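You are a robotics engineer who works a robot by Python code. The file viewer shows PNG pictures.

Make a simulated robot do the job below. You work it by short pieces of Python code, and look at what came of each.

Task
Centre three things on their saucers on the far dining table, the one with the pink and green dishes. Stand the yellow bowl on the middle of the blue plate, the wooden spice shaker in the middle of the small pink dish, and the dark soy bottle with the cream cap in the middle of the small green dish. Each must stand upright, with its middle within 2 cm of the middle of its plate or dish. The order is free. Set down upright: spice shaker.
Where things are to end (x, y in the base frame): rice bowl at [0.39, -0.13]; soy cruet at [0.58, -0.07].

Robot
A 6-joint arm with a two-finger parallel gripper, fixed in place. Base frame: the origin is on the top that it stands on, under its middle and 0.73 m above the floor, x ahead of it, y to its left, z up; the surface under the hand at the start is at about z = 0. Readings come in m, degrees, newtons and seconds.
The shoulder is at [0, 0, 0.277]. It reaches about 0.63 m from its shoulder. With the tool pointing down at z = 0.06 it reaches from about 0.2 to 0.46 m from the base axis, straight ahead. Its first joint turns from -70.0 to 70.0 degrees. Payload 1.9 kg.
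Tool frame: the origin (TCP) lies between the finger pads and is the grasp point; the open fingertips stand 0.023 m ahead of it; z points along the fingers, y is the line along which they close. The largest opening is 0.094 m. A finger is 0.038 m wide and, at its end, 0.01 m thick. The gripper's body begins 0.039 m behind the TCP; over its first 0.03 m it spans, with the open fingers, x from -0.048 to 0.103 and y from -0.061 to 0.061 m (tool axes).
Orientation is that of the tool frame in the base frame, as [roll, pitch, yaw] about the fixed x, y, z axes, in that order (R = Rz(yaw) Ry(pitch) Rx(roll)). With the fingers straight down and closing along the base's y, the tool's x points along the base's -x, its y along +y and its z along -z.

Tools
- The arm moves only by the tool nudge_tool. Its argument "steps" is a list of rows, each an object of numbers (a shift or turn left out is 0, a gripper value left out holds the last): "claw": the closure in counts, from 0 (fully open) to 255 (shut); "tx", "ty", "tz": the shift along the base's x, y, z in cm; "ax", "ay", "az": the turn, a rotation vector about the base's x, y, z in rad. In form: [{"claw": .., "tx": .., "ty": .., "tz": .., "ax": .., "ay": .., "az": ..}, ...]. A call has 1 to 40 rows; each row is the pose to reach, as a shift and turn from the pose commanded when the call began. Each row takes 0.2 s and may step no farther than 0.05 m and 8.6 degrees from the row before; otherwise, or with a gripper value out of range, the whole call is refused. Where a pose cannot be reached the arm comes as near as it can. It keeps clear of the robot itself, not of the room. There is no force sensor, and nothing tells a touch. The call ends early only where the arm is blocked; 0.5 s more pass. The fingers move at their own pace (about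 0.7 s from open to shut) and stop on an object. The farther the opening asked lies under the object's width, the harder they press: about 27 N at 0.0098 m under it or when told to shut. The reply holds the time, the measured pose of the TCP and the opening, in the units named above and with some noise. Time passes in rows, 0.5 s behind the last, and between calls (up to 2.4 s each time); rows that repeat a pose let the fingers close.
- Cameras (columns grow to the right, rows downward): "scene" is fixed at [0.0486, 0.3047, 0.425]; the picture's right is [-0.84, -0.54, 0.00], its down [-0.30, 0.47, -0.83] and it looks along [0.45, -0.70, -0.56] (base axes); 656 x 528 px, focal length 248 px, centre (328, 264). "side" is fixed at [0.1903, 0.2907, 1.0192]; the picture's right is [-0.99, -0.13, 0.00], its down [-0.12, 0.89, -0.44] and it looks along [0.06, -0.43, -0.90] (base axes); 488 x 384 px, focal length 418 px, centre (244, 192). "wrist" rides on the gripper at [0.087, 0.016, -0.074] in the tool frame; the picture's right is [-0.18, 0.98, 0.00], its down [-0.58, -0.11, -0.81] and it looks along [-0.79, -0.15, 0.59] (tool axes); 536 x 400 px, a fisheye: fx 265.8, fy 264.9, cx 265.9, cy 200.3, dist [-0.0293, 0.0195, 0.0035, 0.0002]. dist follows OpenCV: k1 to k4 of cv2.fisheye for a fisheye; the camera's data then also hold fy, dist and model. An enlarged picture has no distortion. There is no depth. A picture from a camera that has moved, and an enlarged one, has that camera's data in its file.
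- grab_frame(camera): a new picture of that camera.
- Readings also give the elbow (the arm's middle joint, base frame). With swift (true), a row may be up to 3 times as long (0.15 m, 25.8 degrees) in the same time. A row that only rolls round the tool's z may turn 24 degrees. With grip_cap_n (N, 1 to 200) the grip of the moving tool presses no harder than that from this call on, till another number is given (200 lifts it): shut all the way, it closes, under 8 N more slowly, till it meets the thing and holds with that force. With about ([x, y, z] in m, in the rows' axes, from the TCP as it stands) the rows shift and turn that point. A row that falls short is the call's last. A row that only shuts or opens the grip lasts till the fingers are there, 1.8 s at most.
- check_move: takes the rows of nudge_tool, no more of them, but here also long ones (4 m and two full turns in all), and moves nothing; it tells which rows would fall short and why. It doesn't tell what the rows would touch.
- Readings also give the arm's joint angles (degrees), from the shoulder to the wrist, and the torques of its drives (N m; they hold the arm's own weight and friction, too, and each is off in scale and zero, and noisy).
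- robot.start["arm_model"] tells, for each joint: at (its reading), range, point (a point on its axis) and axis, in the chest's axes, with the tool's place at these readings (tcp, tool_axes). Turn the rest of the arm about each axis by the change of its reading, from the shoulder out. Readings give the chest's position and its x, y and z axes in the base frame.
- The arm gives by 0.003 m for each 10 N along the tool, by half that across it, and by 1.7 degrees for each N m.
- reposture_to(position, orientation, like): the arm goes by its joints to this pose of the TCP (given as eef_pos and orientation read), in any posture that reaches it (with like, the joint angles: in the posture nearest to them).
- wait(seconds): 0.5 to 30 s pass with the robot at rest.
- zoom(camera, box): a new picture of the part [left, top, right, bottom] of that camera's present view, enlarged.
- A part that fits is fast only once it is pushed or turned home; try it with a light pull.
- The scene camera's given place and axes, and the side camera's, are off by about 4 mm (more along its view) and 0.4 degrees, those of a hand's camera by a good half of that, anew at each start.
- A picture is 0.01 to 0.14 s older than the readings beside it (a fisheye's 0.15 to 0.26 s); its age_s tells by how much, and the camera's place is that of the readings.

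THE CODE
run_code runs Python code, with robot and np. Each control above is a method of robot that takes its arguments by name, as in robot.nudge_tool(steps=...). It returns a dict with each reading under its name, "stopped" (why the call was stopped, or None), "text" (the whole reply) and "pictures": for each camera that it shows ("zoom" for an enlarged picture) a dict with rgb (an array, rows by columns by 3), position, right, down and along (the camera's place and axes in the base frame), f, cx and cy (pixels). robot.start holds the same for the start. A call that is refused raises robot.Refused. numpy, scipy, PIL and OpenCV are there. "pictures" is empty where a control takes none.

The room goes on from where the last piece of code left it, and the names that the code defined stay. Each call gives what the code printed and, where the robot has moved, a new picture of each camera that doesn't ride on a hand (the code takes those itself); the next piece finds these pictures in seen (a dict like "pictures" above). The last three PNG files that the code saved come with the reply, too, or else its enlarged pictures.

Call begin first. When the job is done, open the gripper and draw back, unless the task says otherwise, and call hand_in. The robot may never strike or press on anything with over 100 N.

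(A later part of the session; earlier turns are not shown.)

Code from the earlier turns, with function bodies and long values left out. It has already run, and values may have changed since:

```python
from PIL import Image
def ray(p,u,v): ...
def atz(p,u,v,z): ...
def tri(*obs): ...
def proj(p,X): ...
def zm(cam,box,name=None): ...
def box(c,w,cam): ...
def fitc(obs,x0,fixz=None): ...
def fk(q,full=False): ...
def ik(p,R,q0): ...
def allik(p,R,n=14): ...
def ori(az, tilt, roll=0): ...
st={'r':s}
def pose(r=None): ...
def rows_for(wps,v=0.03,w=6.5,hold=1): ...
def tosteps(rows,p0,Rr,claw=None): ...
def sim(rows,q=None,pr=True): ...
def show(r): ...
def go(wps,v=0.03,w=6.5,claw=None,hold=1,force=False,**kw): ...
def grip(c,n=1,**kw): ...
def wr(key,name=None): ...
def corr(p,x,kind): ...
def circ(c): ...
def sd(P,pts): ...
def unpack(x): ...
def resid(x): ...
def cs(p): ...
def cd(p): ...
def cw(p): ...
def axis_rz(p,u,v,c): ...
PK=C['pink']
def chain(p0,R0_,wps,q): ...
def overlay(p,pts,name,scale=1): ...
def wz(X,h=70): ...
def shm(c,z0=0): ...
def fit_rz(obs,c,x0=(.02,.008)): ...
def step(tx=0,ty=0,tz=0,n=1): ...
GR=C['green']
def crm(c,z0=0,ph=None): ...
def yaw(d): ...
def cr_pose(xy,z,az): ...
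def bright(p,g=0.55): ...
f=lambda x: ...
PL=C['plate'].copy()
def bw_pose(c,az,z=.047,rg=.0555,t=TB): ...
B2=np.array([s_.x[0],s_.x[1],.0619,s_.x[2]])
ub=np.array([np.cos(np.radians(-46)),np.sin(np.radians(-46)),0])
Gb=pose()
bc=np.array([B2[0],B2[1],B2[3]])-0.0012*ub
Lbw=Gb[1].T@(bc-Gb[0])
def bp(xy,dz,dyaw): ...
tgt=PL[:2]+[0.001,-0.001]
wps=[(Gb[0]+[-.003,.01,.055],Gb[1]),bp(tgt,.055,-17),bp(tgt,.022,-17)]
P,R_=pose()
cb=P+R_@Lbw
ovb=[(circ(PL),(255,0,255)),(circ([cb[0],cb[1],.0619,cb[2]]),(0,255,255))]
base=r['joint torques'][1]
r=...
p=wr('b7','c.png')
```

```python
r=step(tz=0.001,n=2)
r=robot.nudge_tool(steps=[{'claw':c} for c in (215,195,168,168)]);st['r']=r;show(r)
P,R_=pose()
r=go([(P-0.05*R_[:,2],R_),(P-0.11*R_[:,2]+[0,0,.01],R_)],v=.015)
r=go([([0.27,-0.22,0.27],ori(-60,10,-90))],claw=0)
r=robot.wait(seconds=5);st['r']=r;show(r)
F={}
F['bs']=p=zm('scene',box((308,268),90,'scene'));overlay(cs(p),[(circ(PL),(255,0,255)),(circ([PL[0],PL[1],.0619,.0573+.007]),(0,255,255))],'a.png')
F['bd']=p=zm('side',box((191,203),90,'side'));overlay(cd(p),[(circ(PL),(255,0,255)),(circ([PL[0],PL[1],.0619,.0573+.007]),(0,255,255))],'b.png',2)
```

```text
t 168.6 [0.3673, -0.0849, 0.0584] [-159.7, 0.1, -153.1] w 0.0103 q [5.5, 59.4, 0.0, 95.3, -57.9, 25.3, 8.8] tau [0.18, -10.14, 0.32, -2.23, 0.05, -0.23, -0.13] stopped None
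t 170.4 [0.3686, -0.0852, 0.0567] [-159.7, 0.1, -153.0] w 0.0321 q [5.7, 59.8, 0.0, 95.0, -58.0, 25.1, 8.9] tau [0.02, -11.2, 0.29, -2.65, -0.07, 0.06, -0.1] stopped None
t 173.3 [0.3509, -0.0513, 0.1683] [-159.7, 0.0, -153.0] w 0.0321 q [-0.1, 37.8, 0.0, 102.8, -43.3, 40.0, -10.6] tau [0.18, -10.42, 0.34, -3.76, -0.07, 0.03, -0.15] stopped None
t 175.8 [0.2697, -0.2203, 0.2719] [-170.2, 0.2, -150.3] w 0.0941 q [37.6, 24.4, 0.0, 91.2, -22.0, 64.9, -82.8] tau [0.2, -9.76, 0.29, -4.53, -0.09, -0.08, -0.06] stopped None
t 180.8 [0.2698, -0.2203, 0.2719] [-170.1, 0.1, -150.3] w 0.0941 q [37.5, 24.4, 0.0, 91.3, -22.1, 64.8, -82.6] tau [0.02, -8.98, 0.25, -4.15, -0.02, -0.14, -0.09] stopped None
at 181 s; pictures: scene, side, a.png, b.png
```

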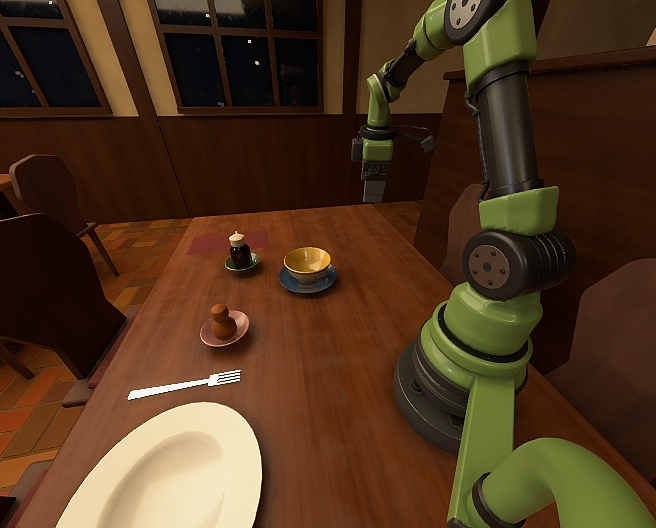

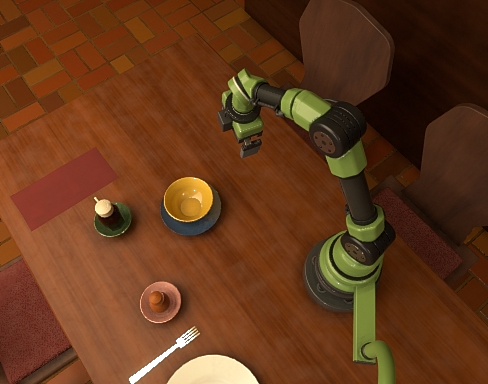

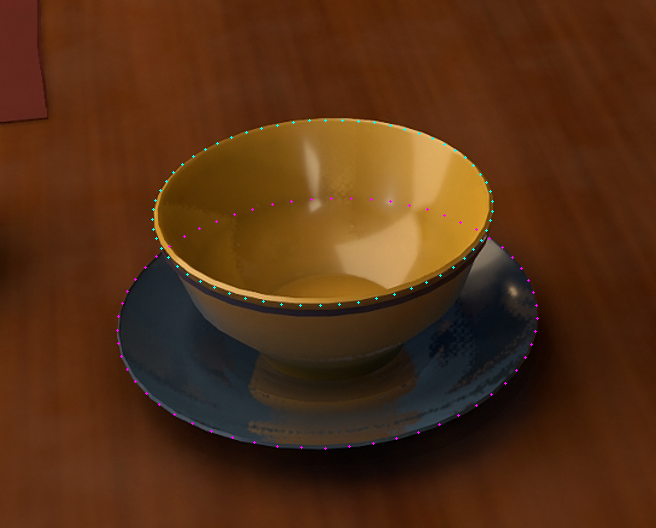

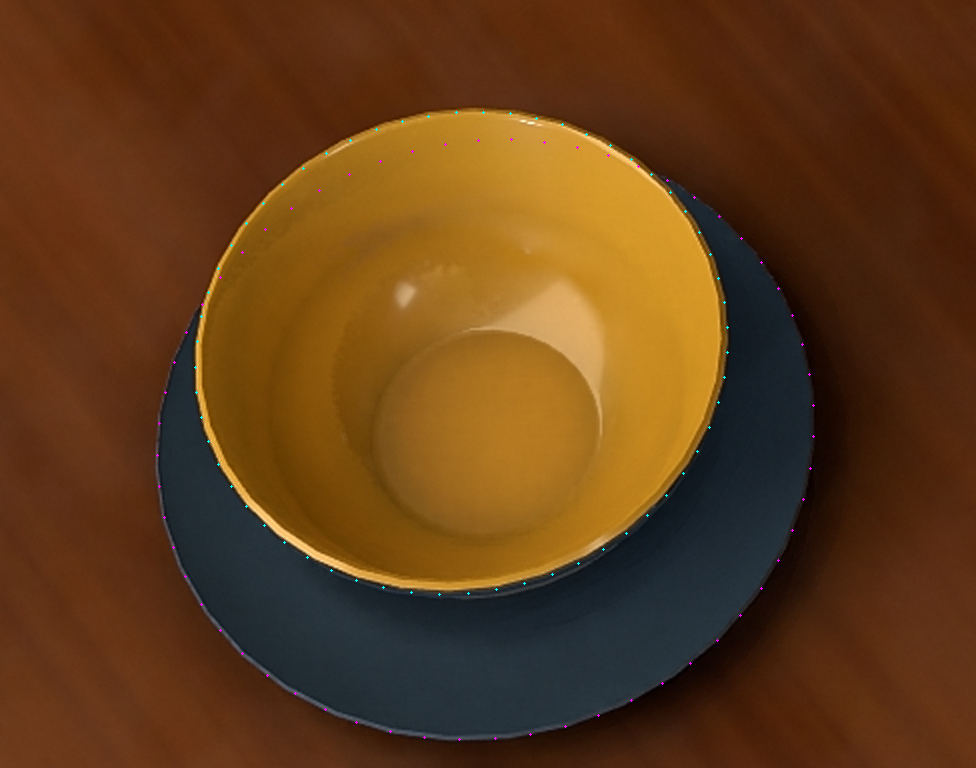

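```python
r=robot.wait(seconds=8);st['r']=r
ims=[]
o1=[(circ(PK),(255,0,255))]+shm(PK,.0065)
o2=[(circ(GR),(255,0,255)),(circ([GR[0],GR[1],.0198,.092+.009]),(0,255,255))]
for cam,c,w_,o,f_ in [('scene',(222,325),76,o1,cs),('side',(160,300),70,o1,cd),('scene',(240,252),70,o2,cs),('side',(109,214),70,o2,cd)]:
    p=zm(cam,box(c,w_,cam));overlay(f_(p),o,'t.png');ims.append(np.array(Image.open('t.png').resize((656,520))))
import os;os.remove('t.png')
Image.fromarray(np.vstack([np.hstack(ims[:2]),np.hstack(ims[2:])])).save('a.png')
```

```text
at 189 s; pictures: scene, side, a.png
```

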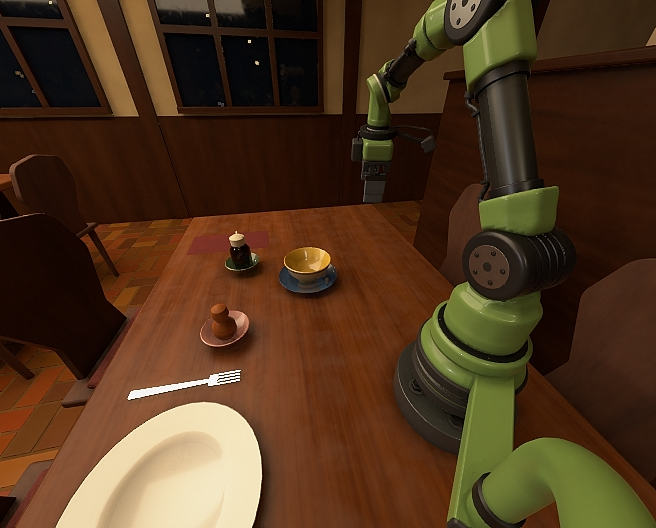

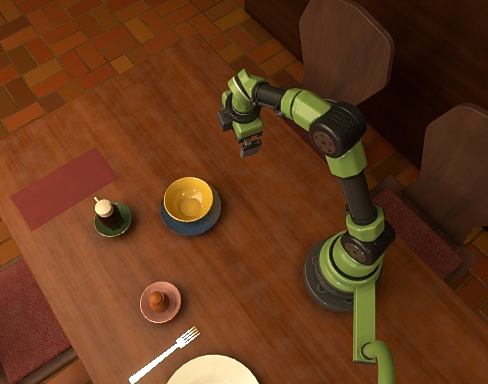

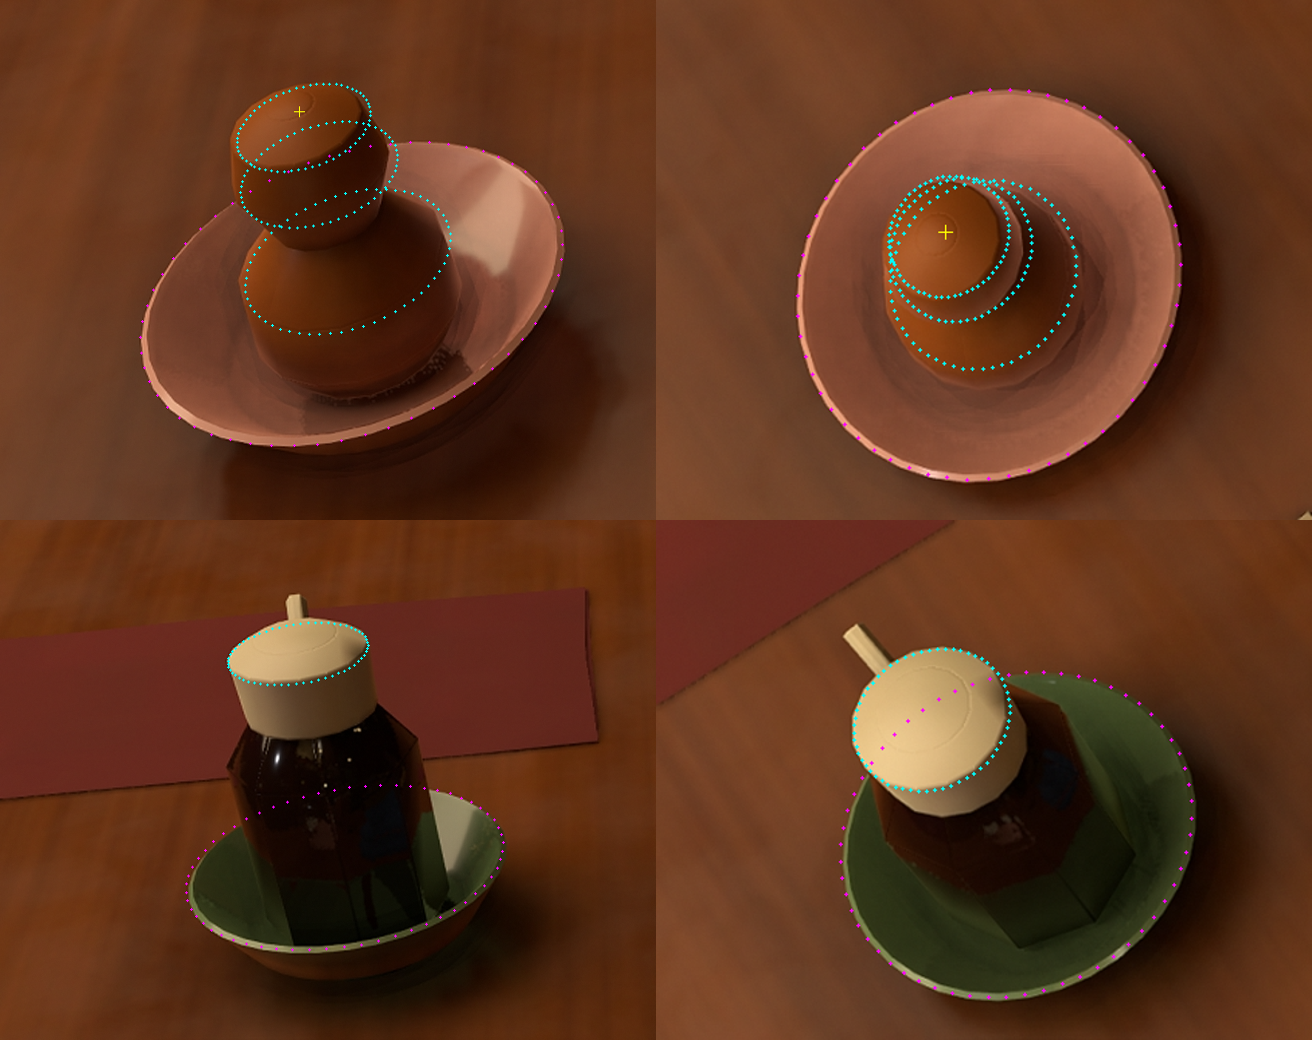

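Request:
hand_in()

```text
Handed in.
```

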